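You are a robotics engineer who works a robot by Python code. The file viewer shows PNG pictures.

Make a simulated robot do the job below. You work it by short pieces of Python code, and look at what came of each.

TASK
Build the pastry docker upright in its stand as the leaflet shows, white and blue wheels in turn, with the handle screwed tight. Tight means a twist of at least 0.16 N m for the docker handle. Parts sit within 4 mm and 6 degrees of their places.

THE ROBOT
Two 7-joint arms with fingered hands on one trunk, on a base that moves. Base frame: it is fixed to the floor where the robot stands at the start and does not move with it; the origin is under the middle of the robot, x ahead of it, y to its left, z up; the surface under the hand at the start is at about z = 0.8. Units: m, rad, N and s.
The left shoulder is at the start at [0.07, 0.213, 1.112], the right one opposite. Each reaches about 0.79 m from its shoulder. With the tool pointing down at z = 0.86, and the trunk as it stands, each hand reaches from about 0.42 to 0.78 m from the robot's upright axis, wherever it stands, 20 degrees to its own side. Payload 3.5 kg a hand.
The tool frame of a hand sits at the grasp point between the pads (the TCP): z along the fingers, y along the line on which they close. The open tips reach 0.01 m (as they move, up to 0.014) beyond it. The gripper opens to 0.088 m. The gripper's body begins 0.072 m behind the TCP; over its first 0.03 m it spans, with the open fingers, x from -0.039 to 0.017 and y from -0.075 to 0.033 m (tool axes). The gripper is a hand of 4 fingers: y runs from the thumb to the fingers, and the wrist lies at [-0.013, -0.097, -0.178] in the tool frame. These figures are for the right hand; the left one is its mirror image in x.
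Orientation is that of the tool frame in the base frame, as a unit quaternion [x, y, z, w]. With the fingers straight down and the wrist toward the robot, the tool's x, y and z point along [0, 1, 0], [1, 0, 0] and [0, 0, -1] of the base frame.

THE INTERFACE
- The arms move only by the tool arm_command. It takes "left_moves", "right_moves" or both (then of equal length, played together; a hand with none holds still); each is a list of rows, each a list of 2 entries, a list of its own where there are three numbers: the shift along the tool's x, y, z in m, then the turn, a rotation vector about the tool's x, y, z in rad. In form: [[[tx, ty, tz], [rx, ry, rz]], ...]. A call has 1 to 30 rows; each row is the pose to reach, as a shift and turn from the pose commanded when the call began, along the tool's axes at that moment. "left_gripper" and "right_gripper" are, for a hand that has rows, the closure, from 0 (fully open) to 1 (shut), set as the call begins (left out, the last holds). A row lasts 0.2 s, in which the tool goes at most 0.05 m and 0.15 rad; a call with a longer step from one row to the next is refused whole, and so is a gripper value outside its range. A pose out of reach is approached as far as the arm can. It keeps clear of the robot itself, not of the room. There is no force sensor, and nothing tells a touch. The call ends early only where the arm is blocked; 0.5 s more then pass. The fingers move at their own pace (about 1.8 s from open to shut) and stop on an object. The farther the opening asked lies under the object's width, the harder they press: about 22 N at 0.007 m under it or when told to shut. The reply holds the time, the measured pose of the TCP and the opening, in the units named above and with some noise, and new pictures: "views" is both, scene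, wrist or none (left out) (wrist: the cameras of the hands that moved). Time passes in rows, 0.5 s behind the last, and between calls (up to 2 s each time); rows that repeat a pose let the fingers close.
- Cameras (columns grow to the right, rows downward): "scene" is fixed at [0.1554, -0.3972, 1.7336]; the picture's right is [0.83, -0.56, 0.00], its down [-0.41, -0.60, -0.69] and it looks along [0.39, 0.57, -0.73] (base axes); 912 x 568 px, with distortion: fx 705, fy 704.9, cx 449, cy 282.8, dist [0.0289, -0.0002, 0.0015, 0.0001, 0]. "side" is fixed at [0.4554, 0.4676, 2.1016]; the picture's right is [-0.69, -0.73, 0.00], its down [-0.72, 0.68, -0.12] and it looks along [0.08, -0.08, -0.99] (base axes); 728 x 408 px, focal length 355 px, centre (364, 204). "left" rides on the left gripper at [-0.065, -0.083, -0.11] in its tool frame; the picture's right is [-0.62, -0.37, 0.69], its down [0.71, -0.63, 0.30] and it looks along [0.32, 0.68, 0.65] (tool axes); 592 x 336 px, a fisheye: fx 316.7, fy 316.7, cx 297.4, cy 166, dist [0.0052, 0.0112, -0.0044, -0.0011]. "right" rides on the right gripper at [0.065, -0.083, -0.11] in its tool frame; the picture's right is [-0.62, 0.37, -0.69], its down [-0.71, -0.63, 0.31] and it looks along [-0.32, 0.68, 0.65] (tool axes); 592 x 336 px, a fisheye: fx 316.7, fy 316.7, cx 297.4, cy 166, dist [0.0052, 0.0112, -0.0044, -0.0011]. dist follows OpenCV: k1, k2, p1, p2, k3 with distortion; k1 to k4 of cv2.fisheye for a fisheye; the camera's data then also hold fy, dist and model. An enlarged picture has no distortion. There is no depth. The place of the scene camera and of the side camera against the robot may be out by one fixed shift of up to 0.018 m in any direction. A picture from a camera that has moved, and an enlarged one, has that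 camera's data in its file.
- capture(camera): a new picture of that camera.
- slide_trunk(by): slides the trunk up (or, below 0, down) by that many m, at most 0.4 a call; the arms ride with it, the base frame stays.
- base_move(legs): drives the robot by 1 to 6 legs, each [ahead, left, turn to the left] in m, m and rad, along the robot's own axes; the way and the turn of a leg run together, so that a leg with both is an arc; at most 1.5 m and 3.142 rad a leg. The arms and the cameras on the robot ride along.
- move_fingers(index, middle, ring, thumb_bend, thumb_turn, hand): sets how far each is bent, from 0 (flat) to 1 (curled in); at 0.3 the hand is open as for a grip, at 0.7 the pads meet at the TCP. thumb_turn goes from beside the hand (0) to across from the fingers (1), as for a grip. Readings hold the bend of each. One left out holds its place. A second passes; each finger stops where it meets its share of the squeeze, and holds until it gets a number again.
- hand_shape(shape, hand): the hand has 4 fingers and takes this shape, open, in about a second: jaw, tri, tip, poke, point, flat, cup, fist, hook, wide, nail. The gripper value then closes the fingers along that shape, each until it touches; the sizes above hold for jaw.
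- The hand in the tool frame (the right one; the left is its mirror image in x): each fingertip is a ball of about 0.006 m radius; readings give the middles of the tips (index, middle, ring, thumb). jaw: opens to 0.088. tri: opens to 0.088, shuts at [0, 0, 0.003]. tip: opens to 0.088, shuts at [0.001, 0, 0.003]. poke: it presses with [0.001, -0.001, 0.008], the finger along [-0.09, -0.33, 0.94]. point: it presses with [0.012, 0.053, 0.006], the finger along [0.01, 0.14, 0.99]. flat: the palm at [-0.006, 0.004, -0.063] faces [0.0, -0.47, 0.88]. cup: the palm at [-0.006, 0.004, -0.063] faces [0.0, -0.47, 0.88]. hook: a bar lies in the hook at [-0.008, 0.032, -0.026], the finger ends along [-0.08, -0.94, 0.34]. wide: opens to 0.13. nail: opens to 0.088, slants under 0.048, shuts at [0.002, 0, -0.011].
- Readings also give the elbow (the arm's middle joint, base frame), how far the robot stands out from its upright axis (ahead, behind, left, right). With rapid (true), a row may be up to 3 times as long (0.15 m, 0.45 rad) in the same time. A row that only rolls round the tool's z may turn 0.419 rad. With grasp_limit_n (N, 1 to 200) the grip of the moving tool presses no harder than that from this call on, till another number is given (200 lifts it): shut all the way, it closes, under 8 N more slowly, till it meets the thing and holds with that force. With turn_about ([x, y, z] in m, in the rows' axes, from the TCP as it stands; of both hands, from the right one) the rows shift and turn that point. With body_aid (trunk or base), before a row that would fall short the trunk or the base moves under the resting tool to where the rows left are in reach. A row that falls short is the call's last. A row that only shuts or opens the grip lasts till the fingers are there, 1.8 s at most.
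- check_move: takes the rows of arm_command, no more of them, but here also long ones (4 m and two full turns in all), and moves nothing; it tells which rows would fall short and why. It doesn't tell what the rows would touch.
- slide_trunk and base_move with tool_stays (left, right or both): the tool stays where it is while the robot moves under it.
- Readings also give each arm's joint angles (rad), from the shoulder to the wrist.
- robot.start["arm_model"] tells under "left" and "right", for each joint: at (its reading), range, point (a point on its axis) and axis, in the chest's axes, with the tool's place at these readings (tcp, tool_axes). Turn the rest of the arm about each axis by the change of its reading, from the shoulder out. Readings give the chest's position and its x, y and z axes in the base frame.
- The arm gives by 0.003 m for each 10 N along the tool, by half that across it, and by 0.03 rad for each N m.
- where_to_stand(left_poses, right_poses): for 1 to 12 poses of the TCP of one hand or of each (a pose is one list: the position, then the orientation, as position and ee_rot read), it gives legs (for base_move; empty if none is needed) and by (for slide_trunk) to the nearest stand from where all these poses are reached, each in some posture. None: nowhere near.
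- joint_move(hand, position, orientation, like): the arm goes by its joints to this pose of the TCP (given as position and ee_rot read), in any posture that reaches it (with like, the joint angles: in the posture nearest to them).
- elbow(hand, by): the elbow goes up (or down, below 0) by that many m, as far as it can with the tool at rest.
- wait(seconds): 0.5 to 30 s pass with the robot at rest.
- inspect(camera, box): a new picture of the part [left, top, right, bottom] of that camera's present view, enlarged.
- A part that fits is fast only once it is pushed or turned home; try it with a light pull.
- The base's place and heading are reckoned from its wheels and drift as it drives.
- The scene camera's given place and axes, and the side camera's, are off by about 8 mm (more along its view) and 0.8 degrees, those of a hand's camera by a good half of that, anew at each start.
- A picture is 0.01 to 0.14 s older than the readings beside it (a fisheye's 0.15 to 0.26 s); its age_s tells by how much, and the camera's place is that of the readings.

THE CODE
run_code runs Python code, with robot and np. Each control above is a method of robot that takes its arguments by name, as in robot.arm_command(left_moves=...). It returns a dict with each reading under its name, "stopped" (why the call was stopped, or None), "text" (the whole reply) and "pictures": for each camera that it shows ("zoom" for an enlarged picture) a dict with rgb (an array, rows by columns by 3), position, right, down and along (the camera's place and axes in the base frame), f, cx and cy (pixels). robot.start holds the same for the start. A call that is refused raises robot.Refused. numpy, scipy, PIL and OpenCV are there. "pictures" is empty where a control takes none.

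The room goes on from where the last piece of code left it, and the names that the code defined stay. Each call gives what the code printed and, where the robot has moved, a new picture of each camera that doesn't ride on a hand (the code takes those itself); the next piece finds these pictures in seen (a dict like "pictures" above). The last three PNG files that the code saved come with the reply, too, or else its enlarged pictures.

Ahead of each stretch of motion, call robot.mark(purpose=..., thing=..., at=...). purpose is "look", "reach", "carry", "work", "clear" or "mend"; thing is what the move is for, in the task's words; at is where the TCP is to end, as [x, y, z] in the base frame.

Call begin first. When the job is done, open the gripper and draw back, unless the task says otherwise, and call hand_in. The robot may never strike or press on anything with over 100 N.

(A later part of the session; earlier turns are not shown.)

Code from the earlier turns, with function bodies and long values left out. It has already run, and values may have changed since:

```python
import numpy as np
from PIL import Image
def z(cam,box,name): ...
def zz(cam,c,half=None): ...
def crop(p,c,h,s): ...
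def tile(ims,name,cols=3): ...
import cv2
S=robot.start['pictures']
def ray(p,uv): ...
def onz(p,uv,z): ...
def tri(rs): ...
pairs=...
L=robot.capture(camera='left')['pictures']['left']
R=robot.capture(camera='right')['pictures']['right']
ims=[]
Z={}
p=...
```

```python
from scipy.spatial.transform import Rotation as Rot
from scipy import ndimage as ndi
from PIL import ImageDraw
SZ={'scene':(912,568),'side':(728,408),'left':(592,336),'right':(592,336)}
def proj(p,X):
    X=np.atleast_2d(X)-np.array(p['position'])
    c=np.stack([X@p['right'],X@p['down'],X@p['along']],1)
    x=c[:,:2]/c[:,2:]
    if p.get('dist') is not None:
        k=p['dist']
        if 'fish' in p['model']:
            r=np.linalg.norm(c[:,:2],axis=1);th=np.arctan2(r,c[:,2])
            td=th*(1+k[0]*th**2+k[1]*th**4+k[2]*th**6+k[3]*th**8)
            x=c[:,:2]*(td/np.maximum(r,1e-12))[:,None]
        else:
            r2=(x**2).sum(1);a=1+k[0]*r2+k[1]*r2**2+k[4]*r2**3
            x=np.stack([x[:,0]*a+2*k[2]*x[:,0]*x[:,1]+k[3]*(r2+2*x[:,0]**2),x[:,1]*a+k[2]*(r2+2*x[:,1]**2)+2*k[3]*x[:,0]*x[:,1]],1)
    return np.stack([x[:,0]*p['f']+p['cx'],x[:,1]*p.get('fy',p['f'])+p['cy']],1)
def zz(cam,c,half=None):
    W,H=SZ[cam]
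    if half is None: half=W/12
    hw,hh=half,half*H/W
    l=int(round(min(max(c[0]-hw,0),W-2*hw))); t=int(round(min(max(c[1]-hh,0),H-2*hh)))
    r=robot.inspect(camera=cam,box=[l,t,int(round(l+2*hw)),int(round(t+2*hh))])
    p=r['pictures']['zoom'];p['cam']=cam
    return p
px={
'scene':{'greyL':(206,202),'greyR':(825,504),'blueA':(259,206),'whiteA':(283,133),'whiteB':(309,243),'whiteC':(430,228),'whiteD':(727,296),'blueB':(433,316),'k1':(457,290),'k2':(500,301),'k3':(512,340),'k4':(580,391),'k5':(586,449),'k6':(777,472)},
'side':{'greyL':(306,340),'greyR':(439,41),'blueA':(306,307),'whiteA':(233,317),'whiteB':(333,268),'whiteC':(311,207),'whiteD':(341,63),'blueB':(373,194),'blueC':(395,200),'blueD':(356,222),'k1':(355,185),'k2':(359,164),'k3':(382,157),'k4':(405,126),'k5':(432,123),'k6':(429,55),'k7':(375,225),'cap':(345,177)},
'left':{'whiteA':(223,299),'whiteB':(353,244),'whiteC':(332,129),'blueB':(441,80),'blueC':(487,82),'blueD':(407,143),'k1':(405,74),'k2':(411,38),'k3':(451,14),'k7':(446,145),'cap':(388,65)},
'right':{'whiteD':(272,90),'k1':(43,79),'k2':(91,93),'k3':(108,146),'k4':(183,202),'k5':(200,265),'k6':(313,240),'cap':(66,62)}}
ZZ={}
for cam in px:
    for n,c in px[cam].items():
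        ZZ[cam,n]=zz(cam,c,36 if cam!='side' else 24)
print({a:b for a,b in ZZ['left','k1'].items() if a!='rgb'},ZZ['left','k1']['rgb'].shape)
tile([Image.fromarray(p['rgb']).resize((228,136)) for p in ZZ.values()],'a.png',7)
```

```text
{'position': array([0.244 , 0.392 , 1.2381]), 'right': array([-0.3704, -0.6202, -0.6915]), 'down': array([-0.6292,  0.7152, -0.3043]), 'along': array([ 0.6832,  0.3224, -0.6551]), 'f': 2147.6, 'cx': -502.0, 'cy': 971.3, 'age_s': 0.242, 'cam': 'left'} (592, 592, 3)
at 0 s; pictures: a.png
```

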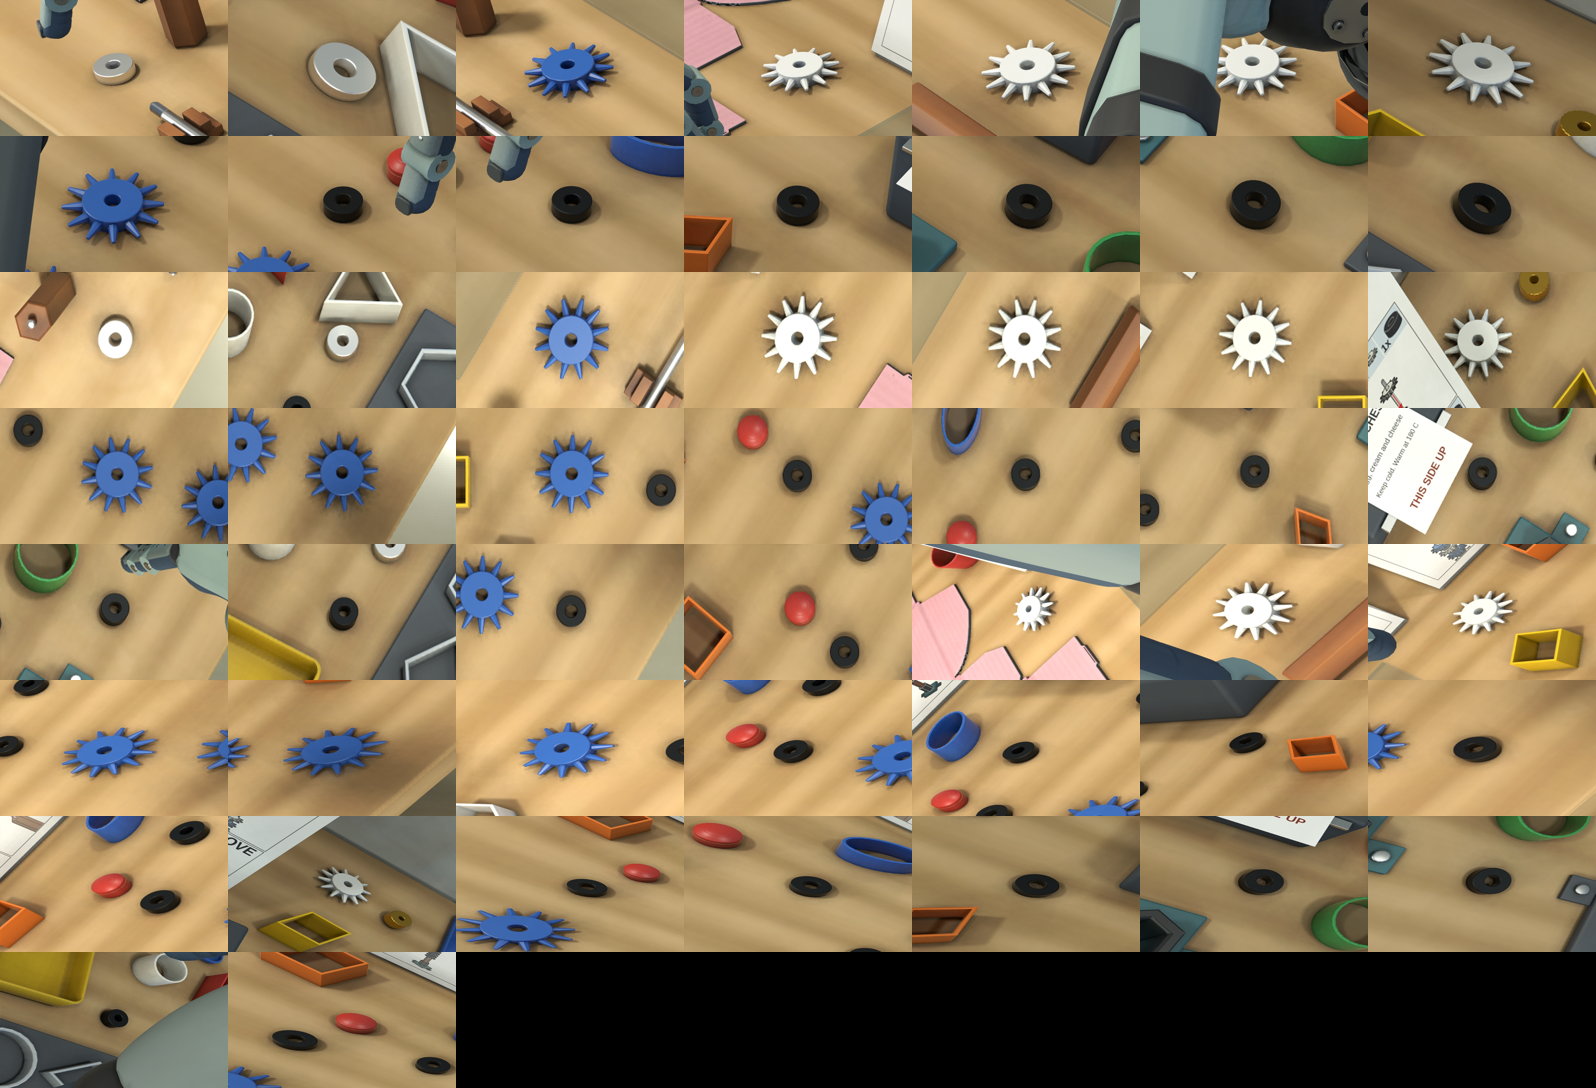

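```python
def virt(p,d,fov,n=300,up=None):
    # virtual pinhole looking along d ; fov = full width in rad (tan)
    d=np.array(d,float);d/=np.linalg.norm(d)
    dn=np.array(p['down']) if up is None else -np.array(up,float)
    r=np.cross(dn,d);r/=np.linalg.norm(r);dn=np.cross(d,r)
    f=n/fov;c=(n-1)/2
    u,v=np.meshgrid(np.arange(n),np.arange(n))
    D=((u-c)/f)[...,None]*r+((v-c)/f)[...,None]*dn+d
    uv=proj(p,D.reshape(-1,3)+p['position']).reshape(n,n,2).astype(np.float32)
    im=cv2.remap(p['rgb'],uv[...,0],uv[...,1],cv2.INTER_CUBIC)
    return dict(rgb=im,position=np.array(p['position']),right=r,down=dn,along=d,f=f,cx=c,cy=c,cam=p.get('cam'))
def mask(im,kind):
    a=im.astype(float);R_,G_,B_=a[...,0],a[...,1],a[...,2]
    if kind=='k': 
        g=a.mean(2); t=0.5*(np.percentile(g,50)+np.percentile(g,1))-0.12*(np.percentile(g,50)-np.percentile(g,1))
        return (g<t)&((R_-B_)<0.45*np.median(R_-B_))
    if kind=='b': return (B_-R_)>10
    if kind=='w': return ((R_-B_)/(R_+1)<0.2)&(a.mean(2)>50)
    if kind=='c': return (R_-G_)/(R_+1)>0.4
def blob(m,c=None):
    m=ndi.binary_opening(m,iterations=1)
    m=ndi.binary_fill_holes(m);lab,n=ndi.label(m)
    if c is None: c=np.array(m.shape[::-1])/2
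    best=None
    for i in range(1,n+1):
        mm=lab==i
        if mm.sum()<150: continue
        y,x=ndi.center_of_mass(mm);d=np.hypot(x-c[0],y-c[1])
        if best is None or d<best[0]: best=(d,np.array([x,y]),mm)
    return best[1],best[2]
OB=[];ims=[]
for (cam,n),p in ZZ.items():
    if n.startswith('grey'): continue
    o,d=ray(S[cam],px[cam][n]);dist=(0.775-o[2])/d[2]
    v=virt(p,d,(0.08 if n[0] in 'bw' else 0.04)/dist,300)
    c,m=blob(mask(v['rgb'],n[0]))
    im=v['rgb'].copy();im[m^ndi.binary_erosion(m)]=[255,0,255]
    cv2.drawMarker(im,tuple(int(round(a)) for a in c),(0,255,0),0,10)
    cv2.putText(im,cam+' '+n,(3,20),0,.7,(255,255,255),2)
    ims.append(Image.fromarray(im).resize((200,200)))
    OB.append((cam,n,ray(v,c)[1]))
tile(ims,'a.png',8)
```

```text
at 0 s; pictures: a.png
```

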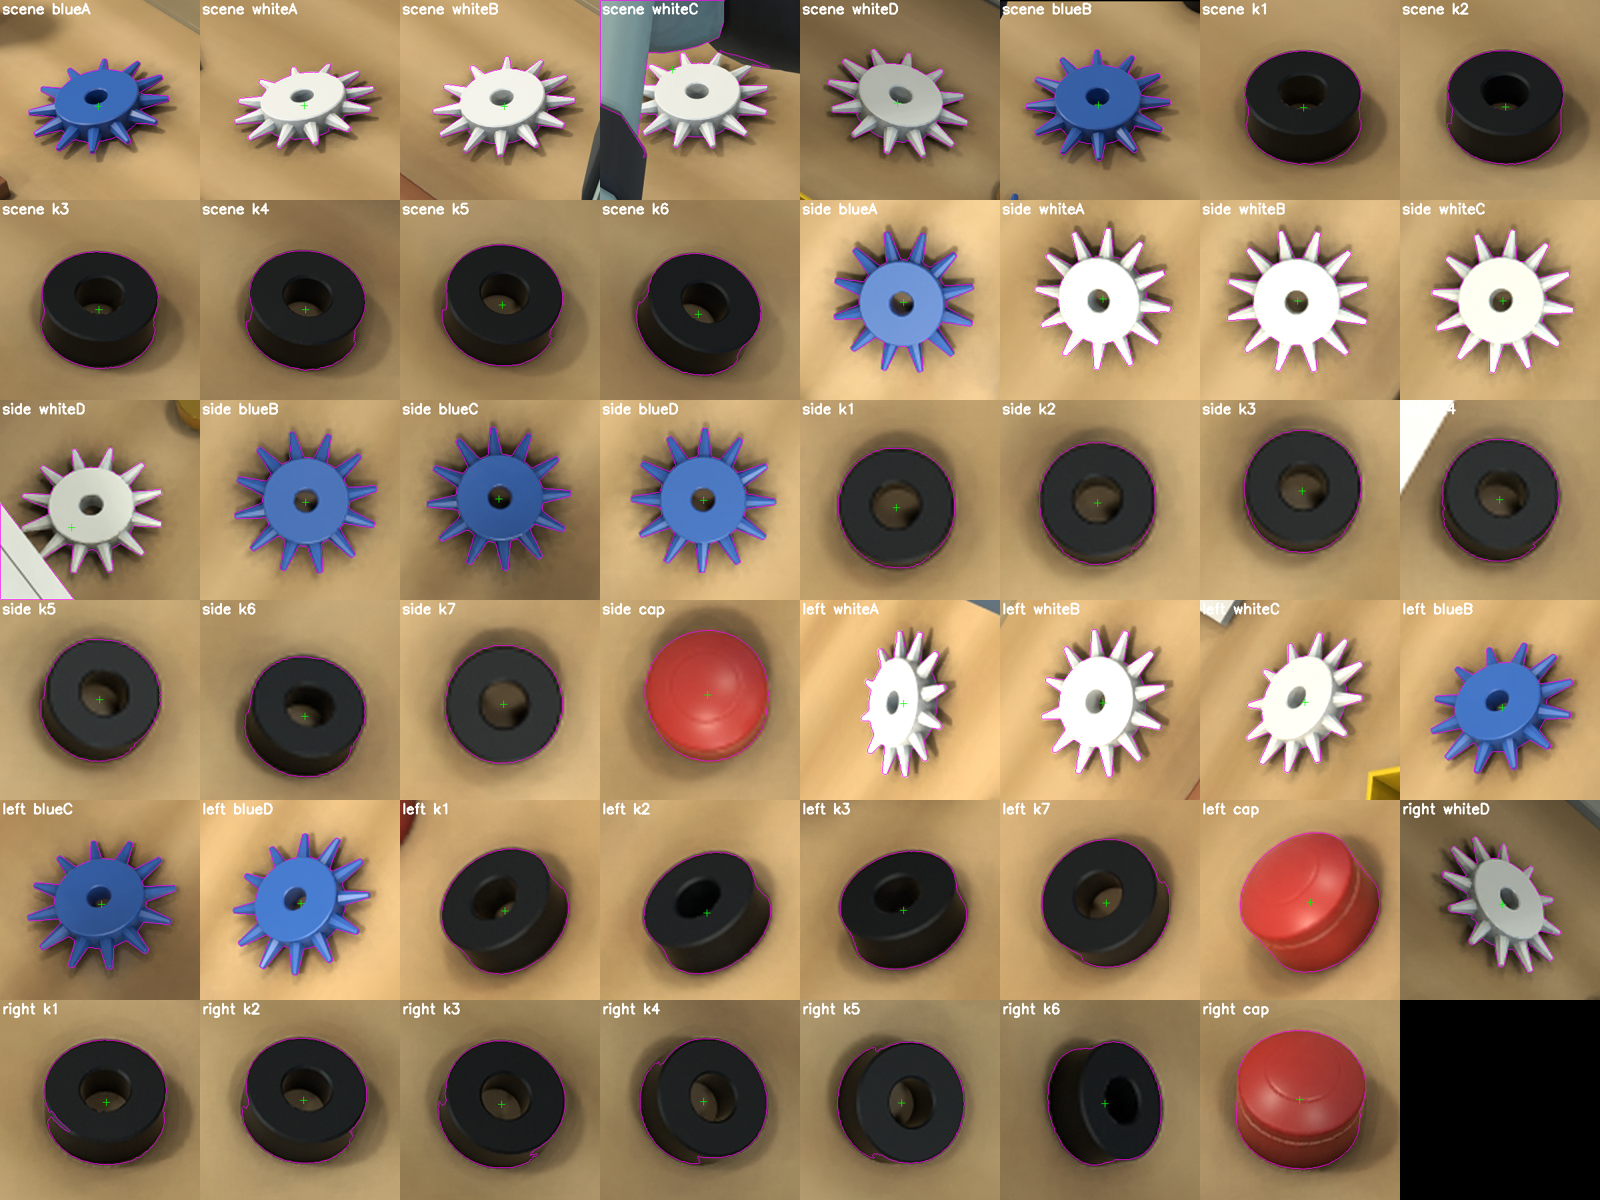

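```python
from scipy.optimize import least_squares
def Rcam(p):
    M=np.stack([p['right'],p['down'],p['along']],1);U,_,Vt=np.linalg.svd(M);return U@Vt
def Rq(q): return Rot.from_quat(q).as_matrix()
CAMS=['scene','side','left','right']
COR={c:np.zeros(6) for c in CAMS}
def fix(p,cam=None,cor=None):
    cam=cam or p['cam'];c=(cor or COR)[cam];R0=Rcam(p);R1=R0@Rot.from_rotvec(c[:3]).as_matrix()
    q=dict(p);q.update(right=R1[:,0],down=R1[:,1],along=R1[:,2],position=np.array(p['position'])+R0@c[3:],cam=cam)
    return q
# observation: cam,name,R0,pos0,dir in the camera frame,sigma(m)
OBS=[]
for cam,n,d in OB:
    if (cam,n) in [('scene','whiteC'),('side','whiteD')]: continue
    R0=Rcam(S[cam]);OBS.append((cam,n,R0,np.array(S[cam]['position']),R0.T@d,0.0004))
def tips(r,h):
    return np.array(r[h+'_position'])+np.array(r[h+'_fingertips'])@Rq(r[h+'_ee_rot']).T
KNOWN={}
def bundle(verbose=True):
    names=sorted({o[1] for o in OBS if o[1] not in KNOWN})
    X0=[]
    for n in names:
        rs=[(o[3],o[2]@o[4]) for o in OBS if o[1]==n]
        X0.append(tri(rs)[0] if len(rs)>1 else rs[0][0]+rs[0][1]*(0.775-rs[0][0][2])/rs[0][1][2])
    x0=np.r_[np.concatenate([COR[c] for c in CAMS]),np.ravel(X0),0,0,0,.775,.775]
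    def res(x,split=False):
        C={c:x[6*i:6*i+6] for i,c in enumerate(CAMS)};P=dict(zip(names,x[24:-5].reshape(-1,3)));P.update(KNOWN)
        RR={c:Rot.from_rotvec(C[c][:3]).as_matrix() for c in CAMS}
        r=[]
        for cam,n,R0,p0,d,s in OBS:
            r.append(np.cross(P[n]-p0-R0@C[cam][3:],R0@RR[cam]@d)/s)
        if split: return P,r
        sh=x[-5:-2]
        r.append(sh/0.008)
        for c in CAMS:
            if c in('scene','side'):
                r.append(C[c][:3]/0.009);r.append((C[c][3:]-Rcam(S[c]).T@sh)/np.array([.005,.005,.009]))
            else: r.append(C[c][:3]/0.005);r.append(C[c][3:]/np.array([.003,.003,.004]))
        for n in names:
            if n[0]=='k': r.append([(P[n][2]-x[-2])/0.0003])
            if n[:4] in('blue','whit'): r.append([(P[n][2]-x[-1])/0.0003])
        return np.concatenate(r)
    s=least_squares(res,x0,x_scale=0.01)
    for i,c in enumerate(CAMS): COR[c]=s.x[6*i:6*i+6]
    P,r=res(s.x,True)
    cov=np.linalg.inv(s.jac.T@s.jac);sd=np.sqrt(np.diag(cov))
    if verbose:
        print('cost',s.cost,'shift',s.x[-5:])
        for i,c in enumerate(CAMS): print(c,COR[c],sd[6*i:6*i+6])
        for i,n in enumerate(names): print(n,P[n],sd[24+3*i:27+3*i],[round(float(np.linalg.norm(e)*o[5]*1e3),1) for e,o in zip(r,OBS) if o[1]==n])
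        for n in KNOWN: print(n,[(o[0],round(float(np.linalg.norm(e)*o[5]*1e3),1)) for e,o in zip(r,OBS) if o[1]==n])
    return P
P=bundle()
ims=[]
def circ(im,p,X,rad,col=(255,0,0)):
    for x in np.atleast_2d(X):
        uv=proj(p,x)[0];r=rad*p['f']/np.linalg.norm(x-p['position'])
        cv2.circle(im,(int(uv[0]*16),int(uv[1]*16)),int(r*16),col,1,cv2.LINE_AA,4)
for n,h in [('sl','left'),('sr','right'),('dl','left'),('dr','right')]:
    p=fix(Z[n],'scene' if n[0]=='s' else 'side');im=p['rgb'].copy();circ(im,p,tips(robot.start,h),0.006);ims.append(Image.fromarray(im))
tile(ims,'a.png',2)
```

```text
cost 5.950525975979117 shift [-0.0019 -0.0023  0.0037  0.801   0.8016]
scene [ 0.0085 -0.0143  0.0011 -0.0024 -0.0019 -0.0076] [0.0021 0.0028 0.0025 0.0039 0.0035 0.0063]
side [ 0.0053 -0.0002 -0.0029  0.0043 -0.0029 -0.0022] [0.0036 0.0041 0.003  0.0052 0.0047 0.0064]
left [-0.0013 -0.0082  0.0007 -0.0002  0.0007  0.0021] [0.0028 0.0025 0.0022 0.0023 0.0025 0.0027]
right [-0.0055  0.0012 -0.0001  0.0006  0.0005 -0.0002] [0.0031 0.0025 0.0025 0.0024 0.0023 0.0028]
blueA [0.4401 0.7574 0.8016] [0.0032 0.0044 0.0043] [0.1, 0.1]
blueB [0.5731 0.3023 0.8016] [0.0031 0.0024 0.0043] [0.1, 0.0, 0.1]
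blueC [0.5039 0.2592 0.8016] [0.0029 0.0024 0.0043] [0.0, 0.0]
blueD [0.5412 0.4195 0.8016] [0.0031 0.0026 0.0043] [0.0, 0.0]
cap [0.693  0.3341 0.8027] [0.0037 0.0026 0.0044] [0.0, 0.1, 0.0]
k1 [0.6452 0.3306 0.801 ] [0.0035 0.0025 0.0043] [0.1, 0.1, 0.1, 0.1]
k2 [0.6941 0.2644 0.801 ] [0.0037 0.0025 0.0043] [0.1, 0.1, 0.1, 0.0]
k3 [0.6558 0.1805 0.8011] [0.0035 0.0025 0.0043] [0.1, 0.1, 0.2, 0.0]
k4 [0.6828 0.0352 0.8011] [0.0037 0.003  0.0043] [0.0, 0.0, 0.1]
k5 [ 0.621  -0.0479  0.8011] [0.0034 0.0033 0.0043] [0.1, 0.1, 0.0]
k6 [ 0.8223 -0.2302  0.8011] [0.0046 0.0045 0.0043] [0.2, 0.1, 0.1]
k7 [0.4856 0.3771 0.8011] [0.0029 0.0025 0.0043] [0.1, 0.1]
whiteA [0.5933 0.9696 0.8016] [0.004  0.006  0.0043] [0.1, 0.1, 0.0]
whiteB [0.4774 0.5958 0.8016] [0.003  0.0034 0.0043] [0.1, 0.1, 0.2]
whiteC [0.6954 0.5035 0.8015] [0.0039 0.0031 0.0043] [0.1, 0.1]
whiteD [1.0354 0.0462 0.8016] [0.006  0.0035 0.0043] [0.1, 0.1]
at 0 s; pictures: a.png
```

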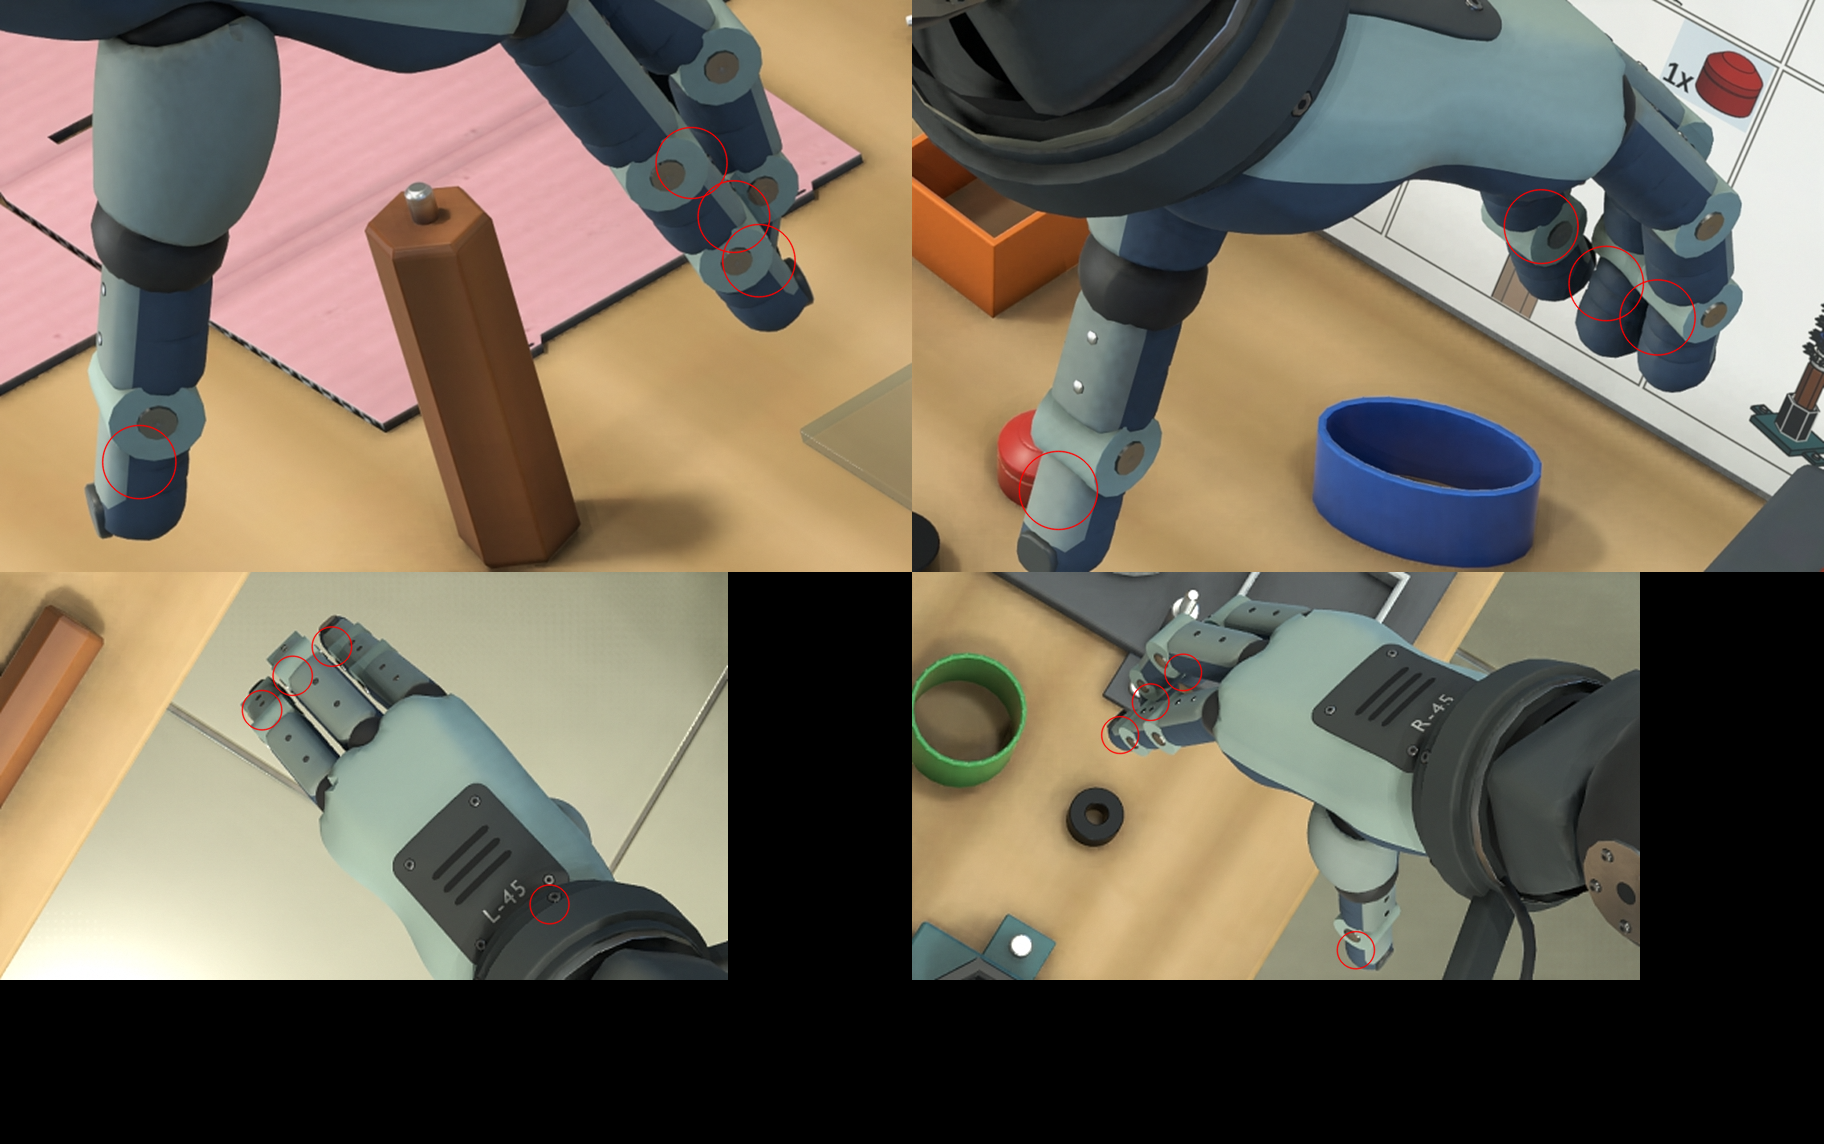

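```python
ims=[];HZ={}
for h in ['left','right']:
    T=tips(robot.start,h);p0=dict(S[h],cam=h)
    for k,X in [('f',T[1]),('t',T[3])]:
        uv=proj(p0,X)[0];p=zz(h,uv,80);HZ[h,k]=p
        v=virt(p,X-p['position'],0.35,600);HZ[h,k+'v']=v
        pf=fix(p);v2=virt(pf,X-pf['position'],0.35,600);HZ[h,k+'v']=v2
        im=v2['rgb'].copy();circ(im,v2,T,0.006);ims.append(Image.fromarray(im))
tile(ims,'a.png',2)
```

```text
at 0 s; pictures: a.png
```

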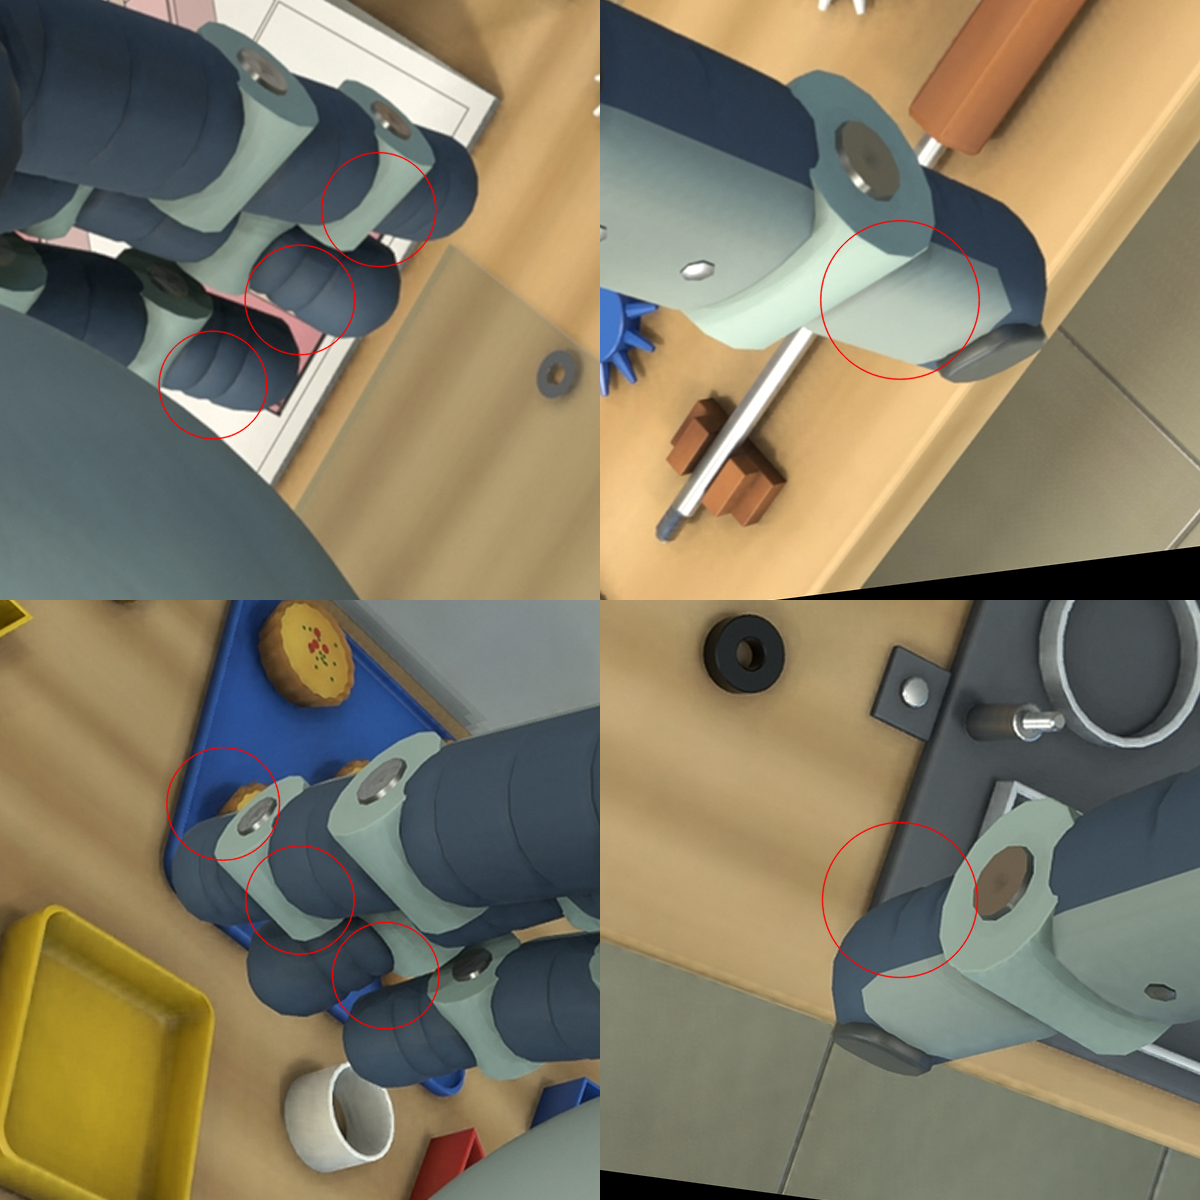

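```python
def uncorr_obs(v,uv,cam,praw,corrected):
    # returns R0,pos0,dir in raw camera frame
    R0=Rcam(praw);d=ray(v,uv)[1]
    if corrected: d=(R0@Rot.from_rotvec(COR[cam][:3]).as_matrix()).T@d
    else: d=R0.T@d
    return R0,np.array(praw['position']),d
TOBS=[]  # cam,name,R0,p0,d,sig,hand,(pos,R)
def addT(cam,name,v,uv,hand,r,sig,praw,corrected):
    TOBS.append((cam,name,*uncorr_obs(v,uv,cam,praw,corrected),sig,hand,np.array(r[hand+'_position']),Rq(r[hand+'_ee_rot'])))
st=robot.start
for h,k,L_ in [('left','fv',{'iPIP':(260,70),'iDIP':(391,119),'rDIP':(162,279),'b0':(422,186),'b1':(345,283),'b2':(243,358)}),('left','tv',{'tP':(266,160),'b3':(367,283)}),
  ('right','fv',{'iPIP':(381,181),'iDIP':(256,217),'rDIP':(472,363),'b0':(228,270),'b1':(301,362),'b2':(396,434)}),('right','tv',{'tP':(403,282),'b3':(312,388)})]:
    for n,uv in L_.items(): addT(h,n,HZ[h,k],uv,h,st,0.0004 if n[0]!='b' else 0.0008,S[h],True)
for k,cam,h,L_ in [('sl','scene','left',{'tP':(157,423),'iPIP':(667,175),'iDIP':(736,261),'rDIP':(762,189),'b3':(145,500),'b0':(768,293)}),('sr','scene','right',{'b2':(764,353),'b1':(701,322),'b0':(637,262)}),('dr','side','right',{'tP':(440,362),'iPIP':(246,166),'iDIP':(219,170)})]:
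    for n,uv in L_.items(): addT(cam,n,Z[k],uv,h,st,0.0006 if n[0]!='b' else 0.001,S[cam],False)
MIR={'left':np.array([-1,1,1.]),'right':np.ones(3)}
TP0={'iPIP':[.015,.04,-.03],'iDIP':[.012,.048,-.01],'rDIP':[-.017,.05,-.012],'tP':[.006,-.05,-.01]}
BALL=(np.array(st['right_fingertips'])+np.array(st['left_fingertips'])*MIR['left'])/2
def bundle(verbose=True):
    names=sorted({o[1] for o in OBS if o[1] not in KNOWN});tn=list(TP0)
    X0=[]
    for n in names:
        rs=[(o[3],o[2]@o[4]) for o in OBS if o[1]==n]
        X0.append(tri(rs)[0] if len(rs)>1 else rs[0][0]+rs[0][1]*(0.8-rs[0][0][2])/rs[0][1][2])
    x0=np.r_[np.concatenate([COR[c] for c in CAMS]),np.ravel(X0),np.ravel([TP0[n] for n in tn]),0,0,0,0,.8,.8]
    N=len(names)
    def res(x,split=False):
        C={c:x[6*i:6*i+6] for i,c in enumerate(CAMS)};P=dict(zip(names,x[24:24+3*N].reshape(-1,3)));P.update(KNOWN)
        T=dict(zip(tn,x[24+3*N:-6].reshape(-1,3)))
        for i in range(4): T['b%d'%i]=BALL[i]+[0,0,x[-6]]
        RR={c:Rot.from_rotvec(C[c][:3]).as_matrix() for c in CAMS}
        r=[]
        for cam,n,R0,p0,d,s in OBS:
            r.append(np.cross(P[n]-p0-R0@C[cam][3:],R0@RR[cam]@d)/s)
        for cam,n,R0,p0,d,s,h,hp,hR in TOBS:
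            r.append(np.cross(hp+hR@(T[n]*MIR[h])-p0-R0@C[cam][3:],R0@RR[cam]@d)/s)
        if split: return P,r,T
        sh=x[-5:-2]
        r.append(sh/0.008);r.append([x[-6]/0.0015])
        for c in CAMS:
            if c in('scene','side'):
                r.append(C[c][:3]/0.009);r.append((C[c][3:]-Rcam(S[c]).T@sh)/np.array([.005,.005,.009]))
            else: r.append(C[c][:3]/0.005);r.append(C[c][3:]/np.array([.003,.003,.004]))
        for n in names:
            if n[0]=='k': r.append([(P[n][2]-x[-2])/0.0003])
            if n[:4] in('blue','whit'): r.append([(P[n][2]-x[-1])/0.0003])
        return np.concatenate(r)
    s=least_squares(res,x0,x_scale=0.01)
    for i,c in enumerate(CAMS): COR[c]=s.x[6*i:6*i+6]
    P,r,T=res(s.x,True)
    cov=np.linalg.inv(s.jac.T@s.jac);sd=np.sqrt(np.diag(cov))
    if verbose:
        print('cost',s.cost,'shift',s.x[-6:],sd[-6:])
        for i,c in enumerate(CAMS): print(c,COR[c],sd[6*i:6*i+6])
        for i,n in enumerate(names): print(n,P[n],sd[24+3*i:27+3*i],[round(float(np.linalg.norm(e)*o[5]*1e3),1) for e,o in zip(r,OBS) if o[1]==n])
        for n in T: print(n,T[n],[(o[0],round(float(np.linalg.norm(e)*o[5]*1e3),1)) for e,o in zip(r[len(OBS):],TOBS) if o[1]==n])
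    return P
P=bundle()
```

```text
cost 106.05882113762188 shift [ 0.0005 -0.005  -0.0003  0.0075  0.8017  0.8025] [0.0013 0.0038 0.0037 0.0046 0.0016 0.0017]
scene [ 0.0089 -0.0129  0.0017 -0.0051 -0.0077 -0.0074] [0.0016 0.002  0.0011 0.0019 0.0017 0.002 ]
side [ 0.0078 -0.0087 -0.0013  0.0082  0.0023 -0.0069] [0.0022 0.0024 0.0014 0.0026 0.0026 0.002 ]
left [-0.0003 -0.0147  0.0006 -0.0028  0.0035  0.005 ] [0.0018 0.0017 0.0011 0.0009 0.0006 0.0011]
right [-0.0066  0.0013  0.0003 -0.0008 -0.0068 -0.0012] [0.002  0.0017 0.0015 0.0009 0.0006 0.0011]
blueA [0.4435 0.7655 0.8025] [0.0012 0.0014 0.0017] [0.1, 0.1]
blueB [0.5764 0.3089 0.8025] [0.0009 0.0007 0.0016] [0.2, 0.1, 0.0]
blueC [0.507  0.2659 0.8025] [0.0009 0.0007 0.0017] [0.1, 0.1]
blueD [0.5446 0.4262 0.8025] [0.001  0.0007 0.0017] [0.2, 0.2]
cap [0.6969 0.3407 0.8035] [0.0012 0.0008 0.0018] [0.1, 0.1, 0.0]
k1 [0.6489 0.3372 0.8018] [0.0011 0.0007 0.0016] [0.2, 0.2, 0.1, 0.1]
k2 [0.6979 0.2709 0.8017] [0.0011 0.0007 0.0016] [0.1, 0.2, 0.2, 0.0]
k3 [0.6594 0.1869 0.8018] [0.001  0.0007 0.0016] [0.2, 0.2, 0.3, 0.2]
k4 [0.6863 0.0411 0.8018] [0.001  0.0008 0.0016] [0.1, 0.1, 0.1]
k5 [ 0.6242 -0.0421  0.8017] [0.0009 0.0008 0.0016] [0.2, 0.0, 0.2]
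k6 [ 0.826  -0.2252  0.8017] [0.0013 0.0014 0.0016] [0.3, 0.2, 0.2]
k7 [0.4888 0.3837 0.8018] [0.0009 0.0007 0.0016] [0.1, 0.1]
whiteA [0.5976 0.979  0.8025] [0.0016 0.0019 0.0017] [0.2, 0.2, 0.0]
whiteB [0.4807 0.603  0.8026] [0.0011 0.001  0.0017] [0.4, 0.2, 0.5]
whiteC [0.6996 0.5104 0.8025] [0.0013 0.0009 0.0017] [0.1, 0.1]
whiteD [1.04   0.0517 0.8024] [0.0021 0.0011 0.0017] [0.2, 0.2]
iPIP [ 0.0138  0.0364 -0.0302] [('left', 0.4), ('right', 0.3), ('scene', 1.8), ('side', 0.4)]
iDIP [ 0.0122  0.0438 -0.0102] [('left', 0.4), ('right', 0.2), ('scene', 1.7), ('side', 0.6)]
rDIP [-0.0235  0.0614 -0.0053] [('left', 1.7), ('right', 1.2), ('scene', 6.4)]
tP [ 0.0107 -0.0459 -0.0192] [('left', 0.1), ('right', 0.3), ('scene', 0.2), ('side', 0.3)]
b0 [0.0049 0.049  0.0021] [('left', 0.7), ('right', 0.4), ('scene', 1.4), ('scene', 0.7)]
b1 [-0.0098  0.0505  0.0033] [('left', 1.1), ('right', 0.8), ('scene', 0.3)]
b2 [-0.023   0.0498  0.0005] [('left', 0.7), ('right', 0.7), ('scene', 1.7)]
b3 [ 0.0003 -0.0495  0.0014] [('left', 0.8), ('right', 0.9), ('scene', 1.0)]
at 0 s; pictures: none, as the robot has not moved
```

```python
TOBS=[o for o in TOBS if not(o[1]=='rDIP' and o[0]=='scene')]
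P=bundle()
```

```text
cost 20.004654998223675 shift [ 0.0007 -0.0026 -0.0003  0.0057  0.8031  0.8034] [0.0013 0.0038 0.0037 0.0046 0.0016 0.0017]
scene [ 0.0091 -0.0147  0.0003 -0.0033 -0.0067 -0.0044] [0.0016 0.002  0.0011 0.002  0.0017 0.002 ]
side [ 0.0061 -0.0054 -0.0031  0.0058 -0.     -0.0044] [0.0022 0.0025 0.0014 0.0026 0.0026 0.002 ]
left [-0.0003 -0.0121 -0.0007 -0.0034  0.0034  0.0039] [0.0018 0.0017 0.0011 0.0009 0.0006 0.0011]
right [-0.007   0.0006 -0.0018 -0.0005 -0.0068 -0.0014] [0.0021 0.0017 0.0015 0.0009 0.0006 0.0011]
blueA [0.442  0.7628 0.8034] [0.0012 0.0014 0.0017] [0.0, 0.0]
blueB [0.5753 0.3078 0.8035] [0.0009 0.0007 0.0016] [0.1, 0.1, 0.1]
blueC [0.506  0.2647 0.8034] [0.0009 0.0007 0.0017] [0.0, 0.0]
blueD [0.5433 0.4248 0.8034] [0.001  0.0008 0.0017] [0.0, 0.0]
cap [0.6952 0.3396 0.8048] [0.0012 0.0008 0.0018] [0.0, 0.0, 0.0]
k1 [0.6474 0.336  0.8031] [0.0011 0.0007 0.0016] [0.1, 0.1, 0.2, 0.0]
k2 [0.6963 0.2699 0.8031] [0.0011 0.0007 0.0016] [0.1, 0.1, 0.1, 0.1]
k3 [0.6581 0.1861 0.8032] [0.001  0.0007 0.0016] [0.2, 0.1, 0.1, 0.1]
k4 [0.6851 0.041  0.8031] [0.001  0.0008 0.0016] [0.1, 0.1, 0.1]
k5 [ 0.6234 -0.0422  0.8032] [0.0009 0.0008 0.0016] [0.1, 0.1, 0.2]
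k6 [ 0.8247 -0.2242  0.8032] [0.0013 0.0014 0.0016] [0.1, 0.1, 0.0]
k7 [0.4876 0.3823 0.8031] [0.0009 0.0007 0.0016] [0.1, 0.1]
whiteA [0.5952 0.9757 0.8034] [0.0016 0.0019 0.0017] [0.1, 0.2, 0.1]
whiteB [0.4794 0.601  0.8034] [0.0011 0.001  0.0017] [0.1, 0.0, 0.1]
whiteC [0.6977 0.509  0.8034] [0.0013 0.0009 0.0017] [0.0, 0.0]
whiteD [1.0375 0.0522 0.8034] [0.0021 0.0012 0.0017] [0.2, 0.1]
iPIP [ 0.0137  0.0369 -0.0299] [('left', 0.1), ('right', 0.2), ('scene', 0.2), ('side', 0.3)]
iDIP [ 0.012   0.0444 -0.0097] [('left', 0.1), ('right', 0.2), ('scene', 0.3), ('side', 0.4)]
rDIP [-0.0161  0.0488 -0.0162] [('left', 0.2), ('right', 0.2)]
tP [ 0.0088 -0.045  -0.0162] [('left', 0.1), ('right', 0.1), ('scene', 0.4), ('side', 0.1)]
b0 [0.0049 0.049  0.0023] [('left', 0.4), ('right', 0.2), ('scene', 0.8), ('scene', 0.2)]
b1 [-0.0098  0.0505  0.0035] [('left', 0.7), ('right', 0.4), ('scene', 0.9)]
b2 [-0.023   0.0498  0.0007] [('left', 1.1), ('right', 0.9), ('scene', 1.3)]
b3 [ 0.0003 -0.0495  0.0016] [('left', 1.0), ('right', 1.1), ('scene', 0.5)]
at 0 s; pictures: none, as the robot has not moved
```

```python
def view(cam,X,width,n=500,up=(0,0,1),base=None):
    # corrected virtual view centred on X, 'width' metres across
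    p0=fix(base if base is not None else (S[cam] if cam in('scene','side') else robot.capture(camera=cam)['pictures'][cam]),cam)
    X=np.array(X,float);dist=np.linalg.norm(X-p0['position'])
    W,H=SZ[cam]
    half=max(0.75*width/dist*p0['f']*W/H*(1.15 if cam in('scene','side') else 1.0),16)
    p=fix(zz(cam,proj(p0,X)[0],min(half,W/2)))
    if up is not None and abs(np.dot(up,X-p['position']))/dist>0.9: up=(1,0,0)
    return virt(p,X-p['position'],width/dist,n,up)
def ortho(p,c,w,n=500,ax=((0,-1,0),(-1,0,0))):
    u,v=np.meshgrid(np.arange(n),np.arange(n));s=w/n
    X=np.array(c)+((u-(n-1)/2)*s)[...,None]*np.array(ax[0])+((v-(n-1)/2)*s)[...,None]*np.array(ax[1])
    uv=proj(p,X.reshape(-1,3)).reshape(n,n,2).astype(np.float32)
    return cv2.remap(p['rgb'],uv[...,0],uv[...,1],cv2.INTER_CUBIC)
def poly(im,p,X,col=(255,0,0),closed=True):
    uv=proj(p,X);cv2.polylines(im,[np.round(uv*16).astype(np.int32)],closed,col,1,cv2.LINE_AA,4)
def ringpts(c,r,R=np.eye(3),n=48,a0=0):
    a=a0+np.arange(n)*2*np.pi/n
    return np.array(c)+r*(np.cos(a)[:,None]*R[:,0]+np.sin(a)[:,None]*R[:,1])
def grid(im,step=50):
    im=im.copy();h,w=im.shape[:2]
    for x in range(0,w,step):
        cv2.line(im,(x,0),(x,6),(255,255,0),1);cv2.putText(im,str(x),(x+2,16),0,.35,(255,255,0),1)
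    for y in range(0,h,step):
        cv2.line(im,(0,y),(6,y),(255,255,0),1);cv2.putText(im,str(y),(8,y+4),0,.35,(255,255,0),1)
    for x in range(0,w,step):
        for y in range(0,h,step): im[y,x]=[255,255,0]
    return im
for n in ['greyL','greyR']:
    P[n]=tri([ray(fix(S[c],c),px[c][n]) for c in('scene','side')])[0];print(n,P[n])
ims=[];V={}
for n,w in [('k4',.04),('greyL',.04),('greyR',.04),('blueB',.08)]:
  for cam in('scene','side'):
    v=view(cam,P[n],w,400);V[n,cam]=v;ims.append(Image.fromarray(grid(v['rgb'])))
    print(n,cam,'elev',np.degrees(np.arcsin(-v['along'][2])))
tile(ims[0::2]+ims[1::2],'a.png',4)
```

```text
greyL [0.3586 0.8392 0.804 ]
greyR [ 0.8402 -0.2918  0.8077]
k4 scene elev 53.8045100846486
k4 side elev 69.64936554106367
greyL scene elev 36.86887260749727
greyL side elev 73.45969674545651
greyR scene elev 53.37617227755065
greyR side elev 56.79212007002356
blueB scene elev 48.89068680373321
blueB side elev 81.29737985477587
at 0 s; pictures: a.png
```

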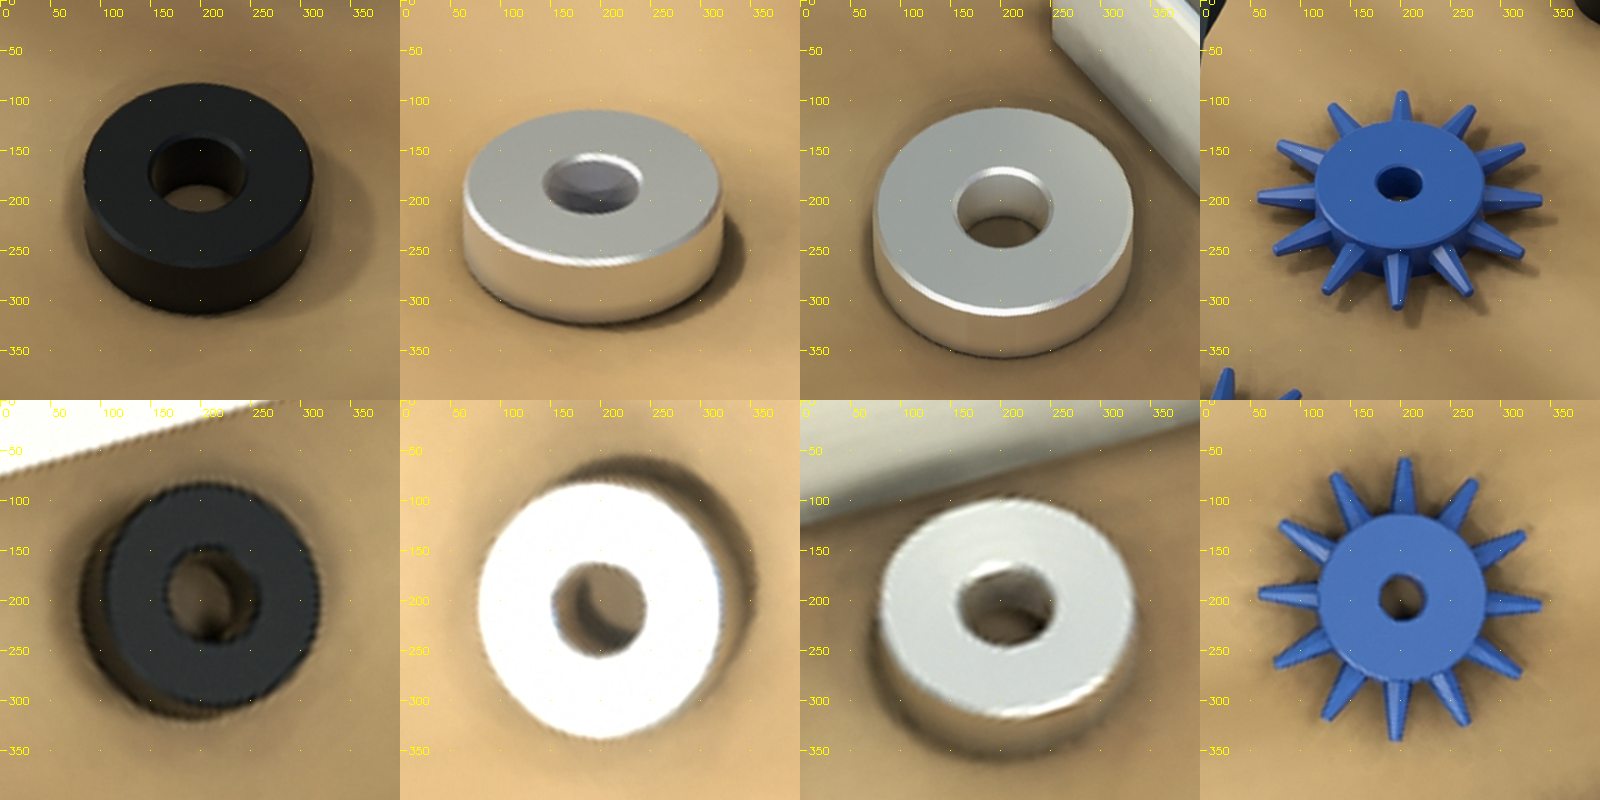

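```python
SF={c:fix(S[c],c) for c in CAMS}
# leaflet corners
TL=tri([ray(SF['scene'],(509,69)),ray(SF['side'],(241,157))]);TR=tri([ray(SF['scene'],(714,158)),ray(SF['side'],(319,46.5))]);BL=onz(SF['side'],(298,195),0.799);BR=onz(SF['side'],(359.5,103),0.799)
print(TL,TR,BL,BR)
TLp,TRp=TL[0],TR[0]
ex=(TRp-TLp);ex/=np.linalg.norm(ex);ey=BL-TLp;ey-=ex*(ey@ex);hh=np.linalg.norm(ey);ey/=hh
ww=np.linalg.norm(TRp-TLp);print(ww,hh)
ims=[]
for cam in ['left','side']:
  for fx,fy in [(.53,.22),(.15,.74),(.33,.8),(.5,.8)]:
    c=TLp+ex*ww*fx+ey*hh*fy
    v=view(cam,c,0.11,700,None,base=S[cam]);ims.append(Image.fromarray(ortho(v,c,0.1,400,(ex,ey))))
tile(ims,'a.png',4)
ims=[]
for c,w in [((.61,.07,.835),.07),((.41,.865,.85),.12),((.385,.66,.81),.33)]:
  for cam in('scene','side'):
    v=view(cam,c,w,600);V[c,cam]=v;ims.append(Image.fromarray(grid(v['rgb'])))
tile(ims[0::2]+ims[1::2],'b.png',3)
```

```text
(array([0.9093, 0.5523, 1.0624]), [np.float64(0.002356674314161816), np.float64(0.002356674314162154)]) (array([1.0087, 0.1431, 1.064 ]), [np.float64(0.00025563275680451375), np.float64(0.00025563275680459083)]) [0.7663 0.515  0.799 ] [0.8715 0.1037 0.799 ]
0.421084462256295 0.30201432948101653
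at 0 s; pictures: a.png, b.png
```

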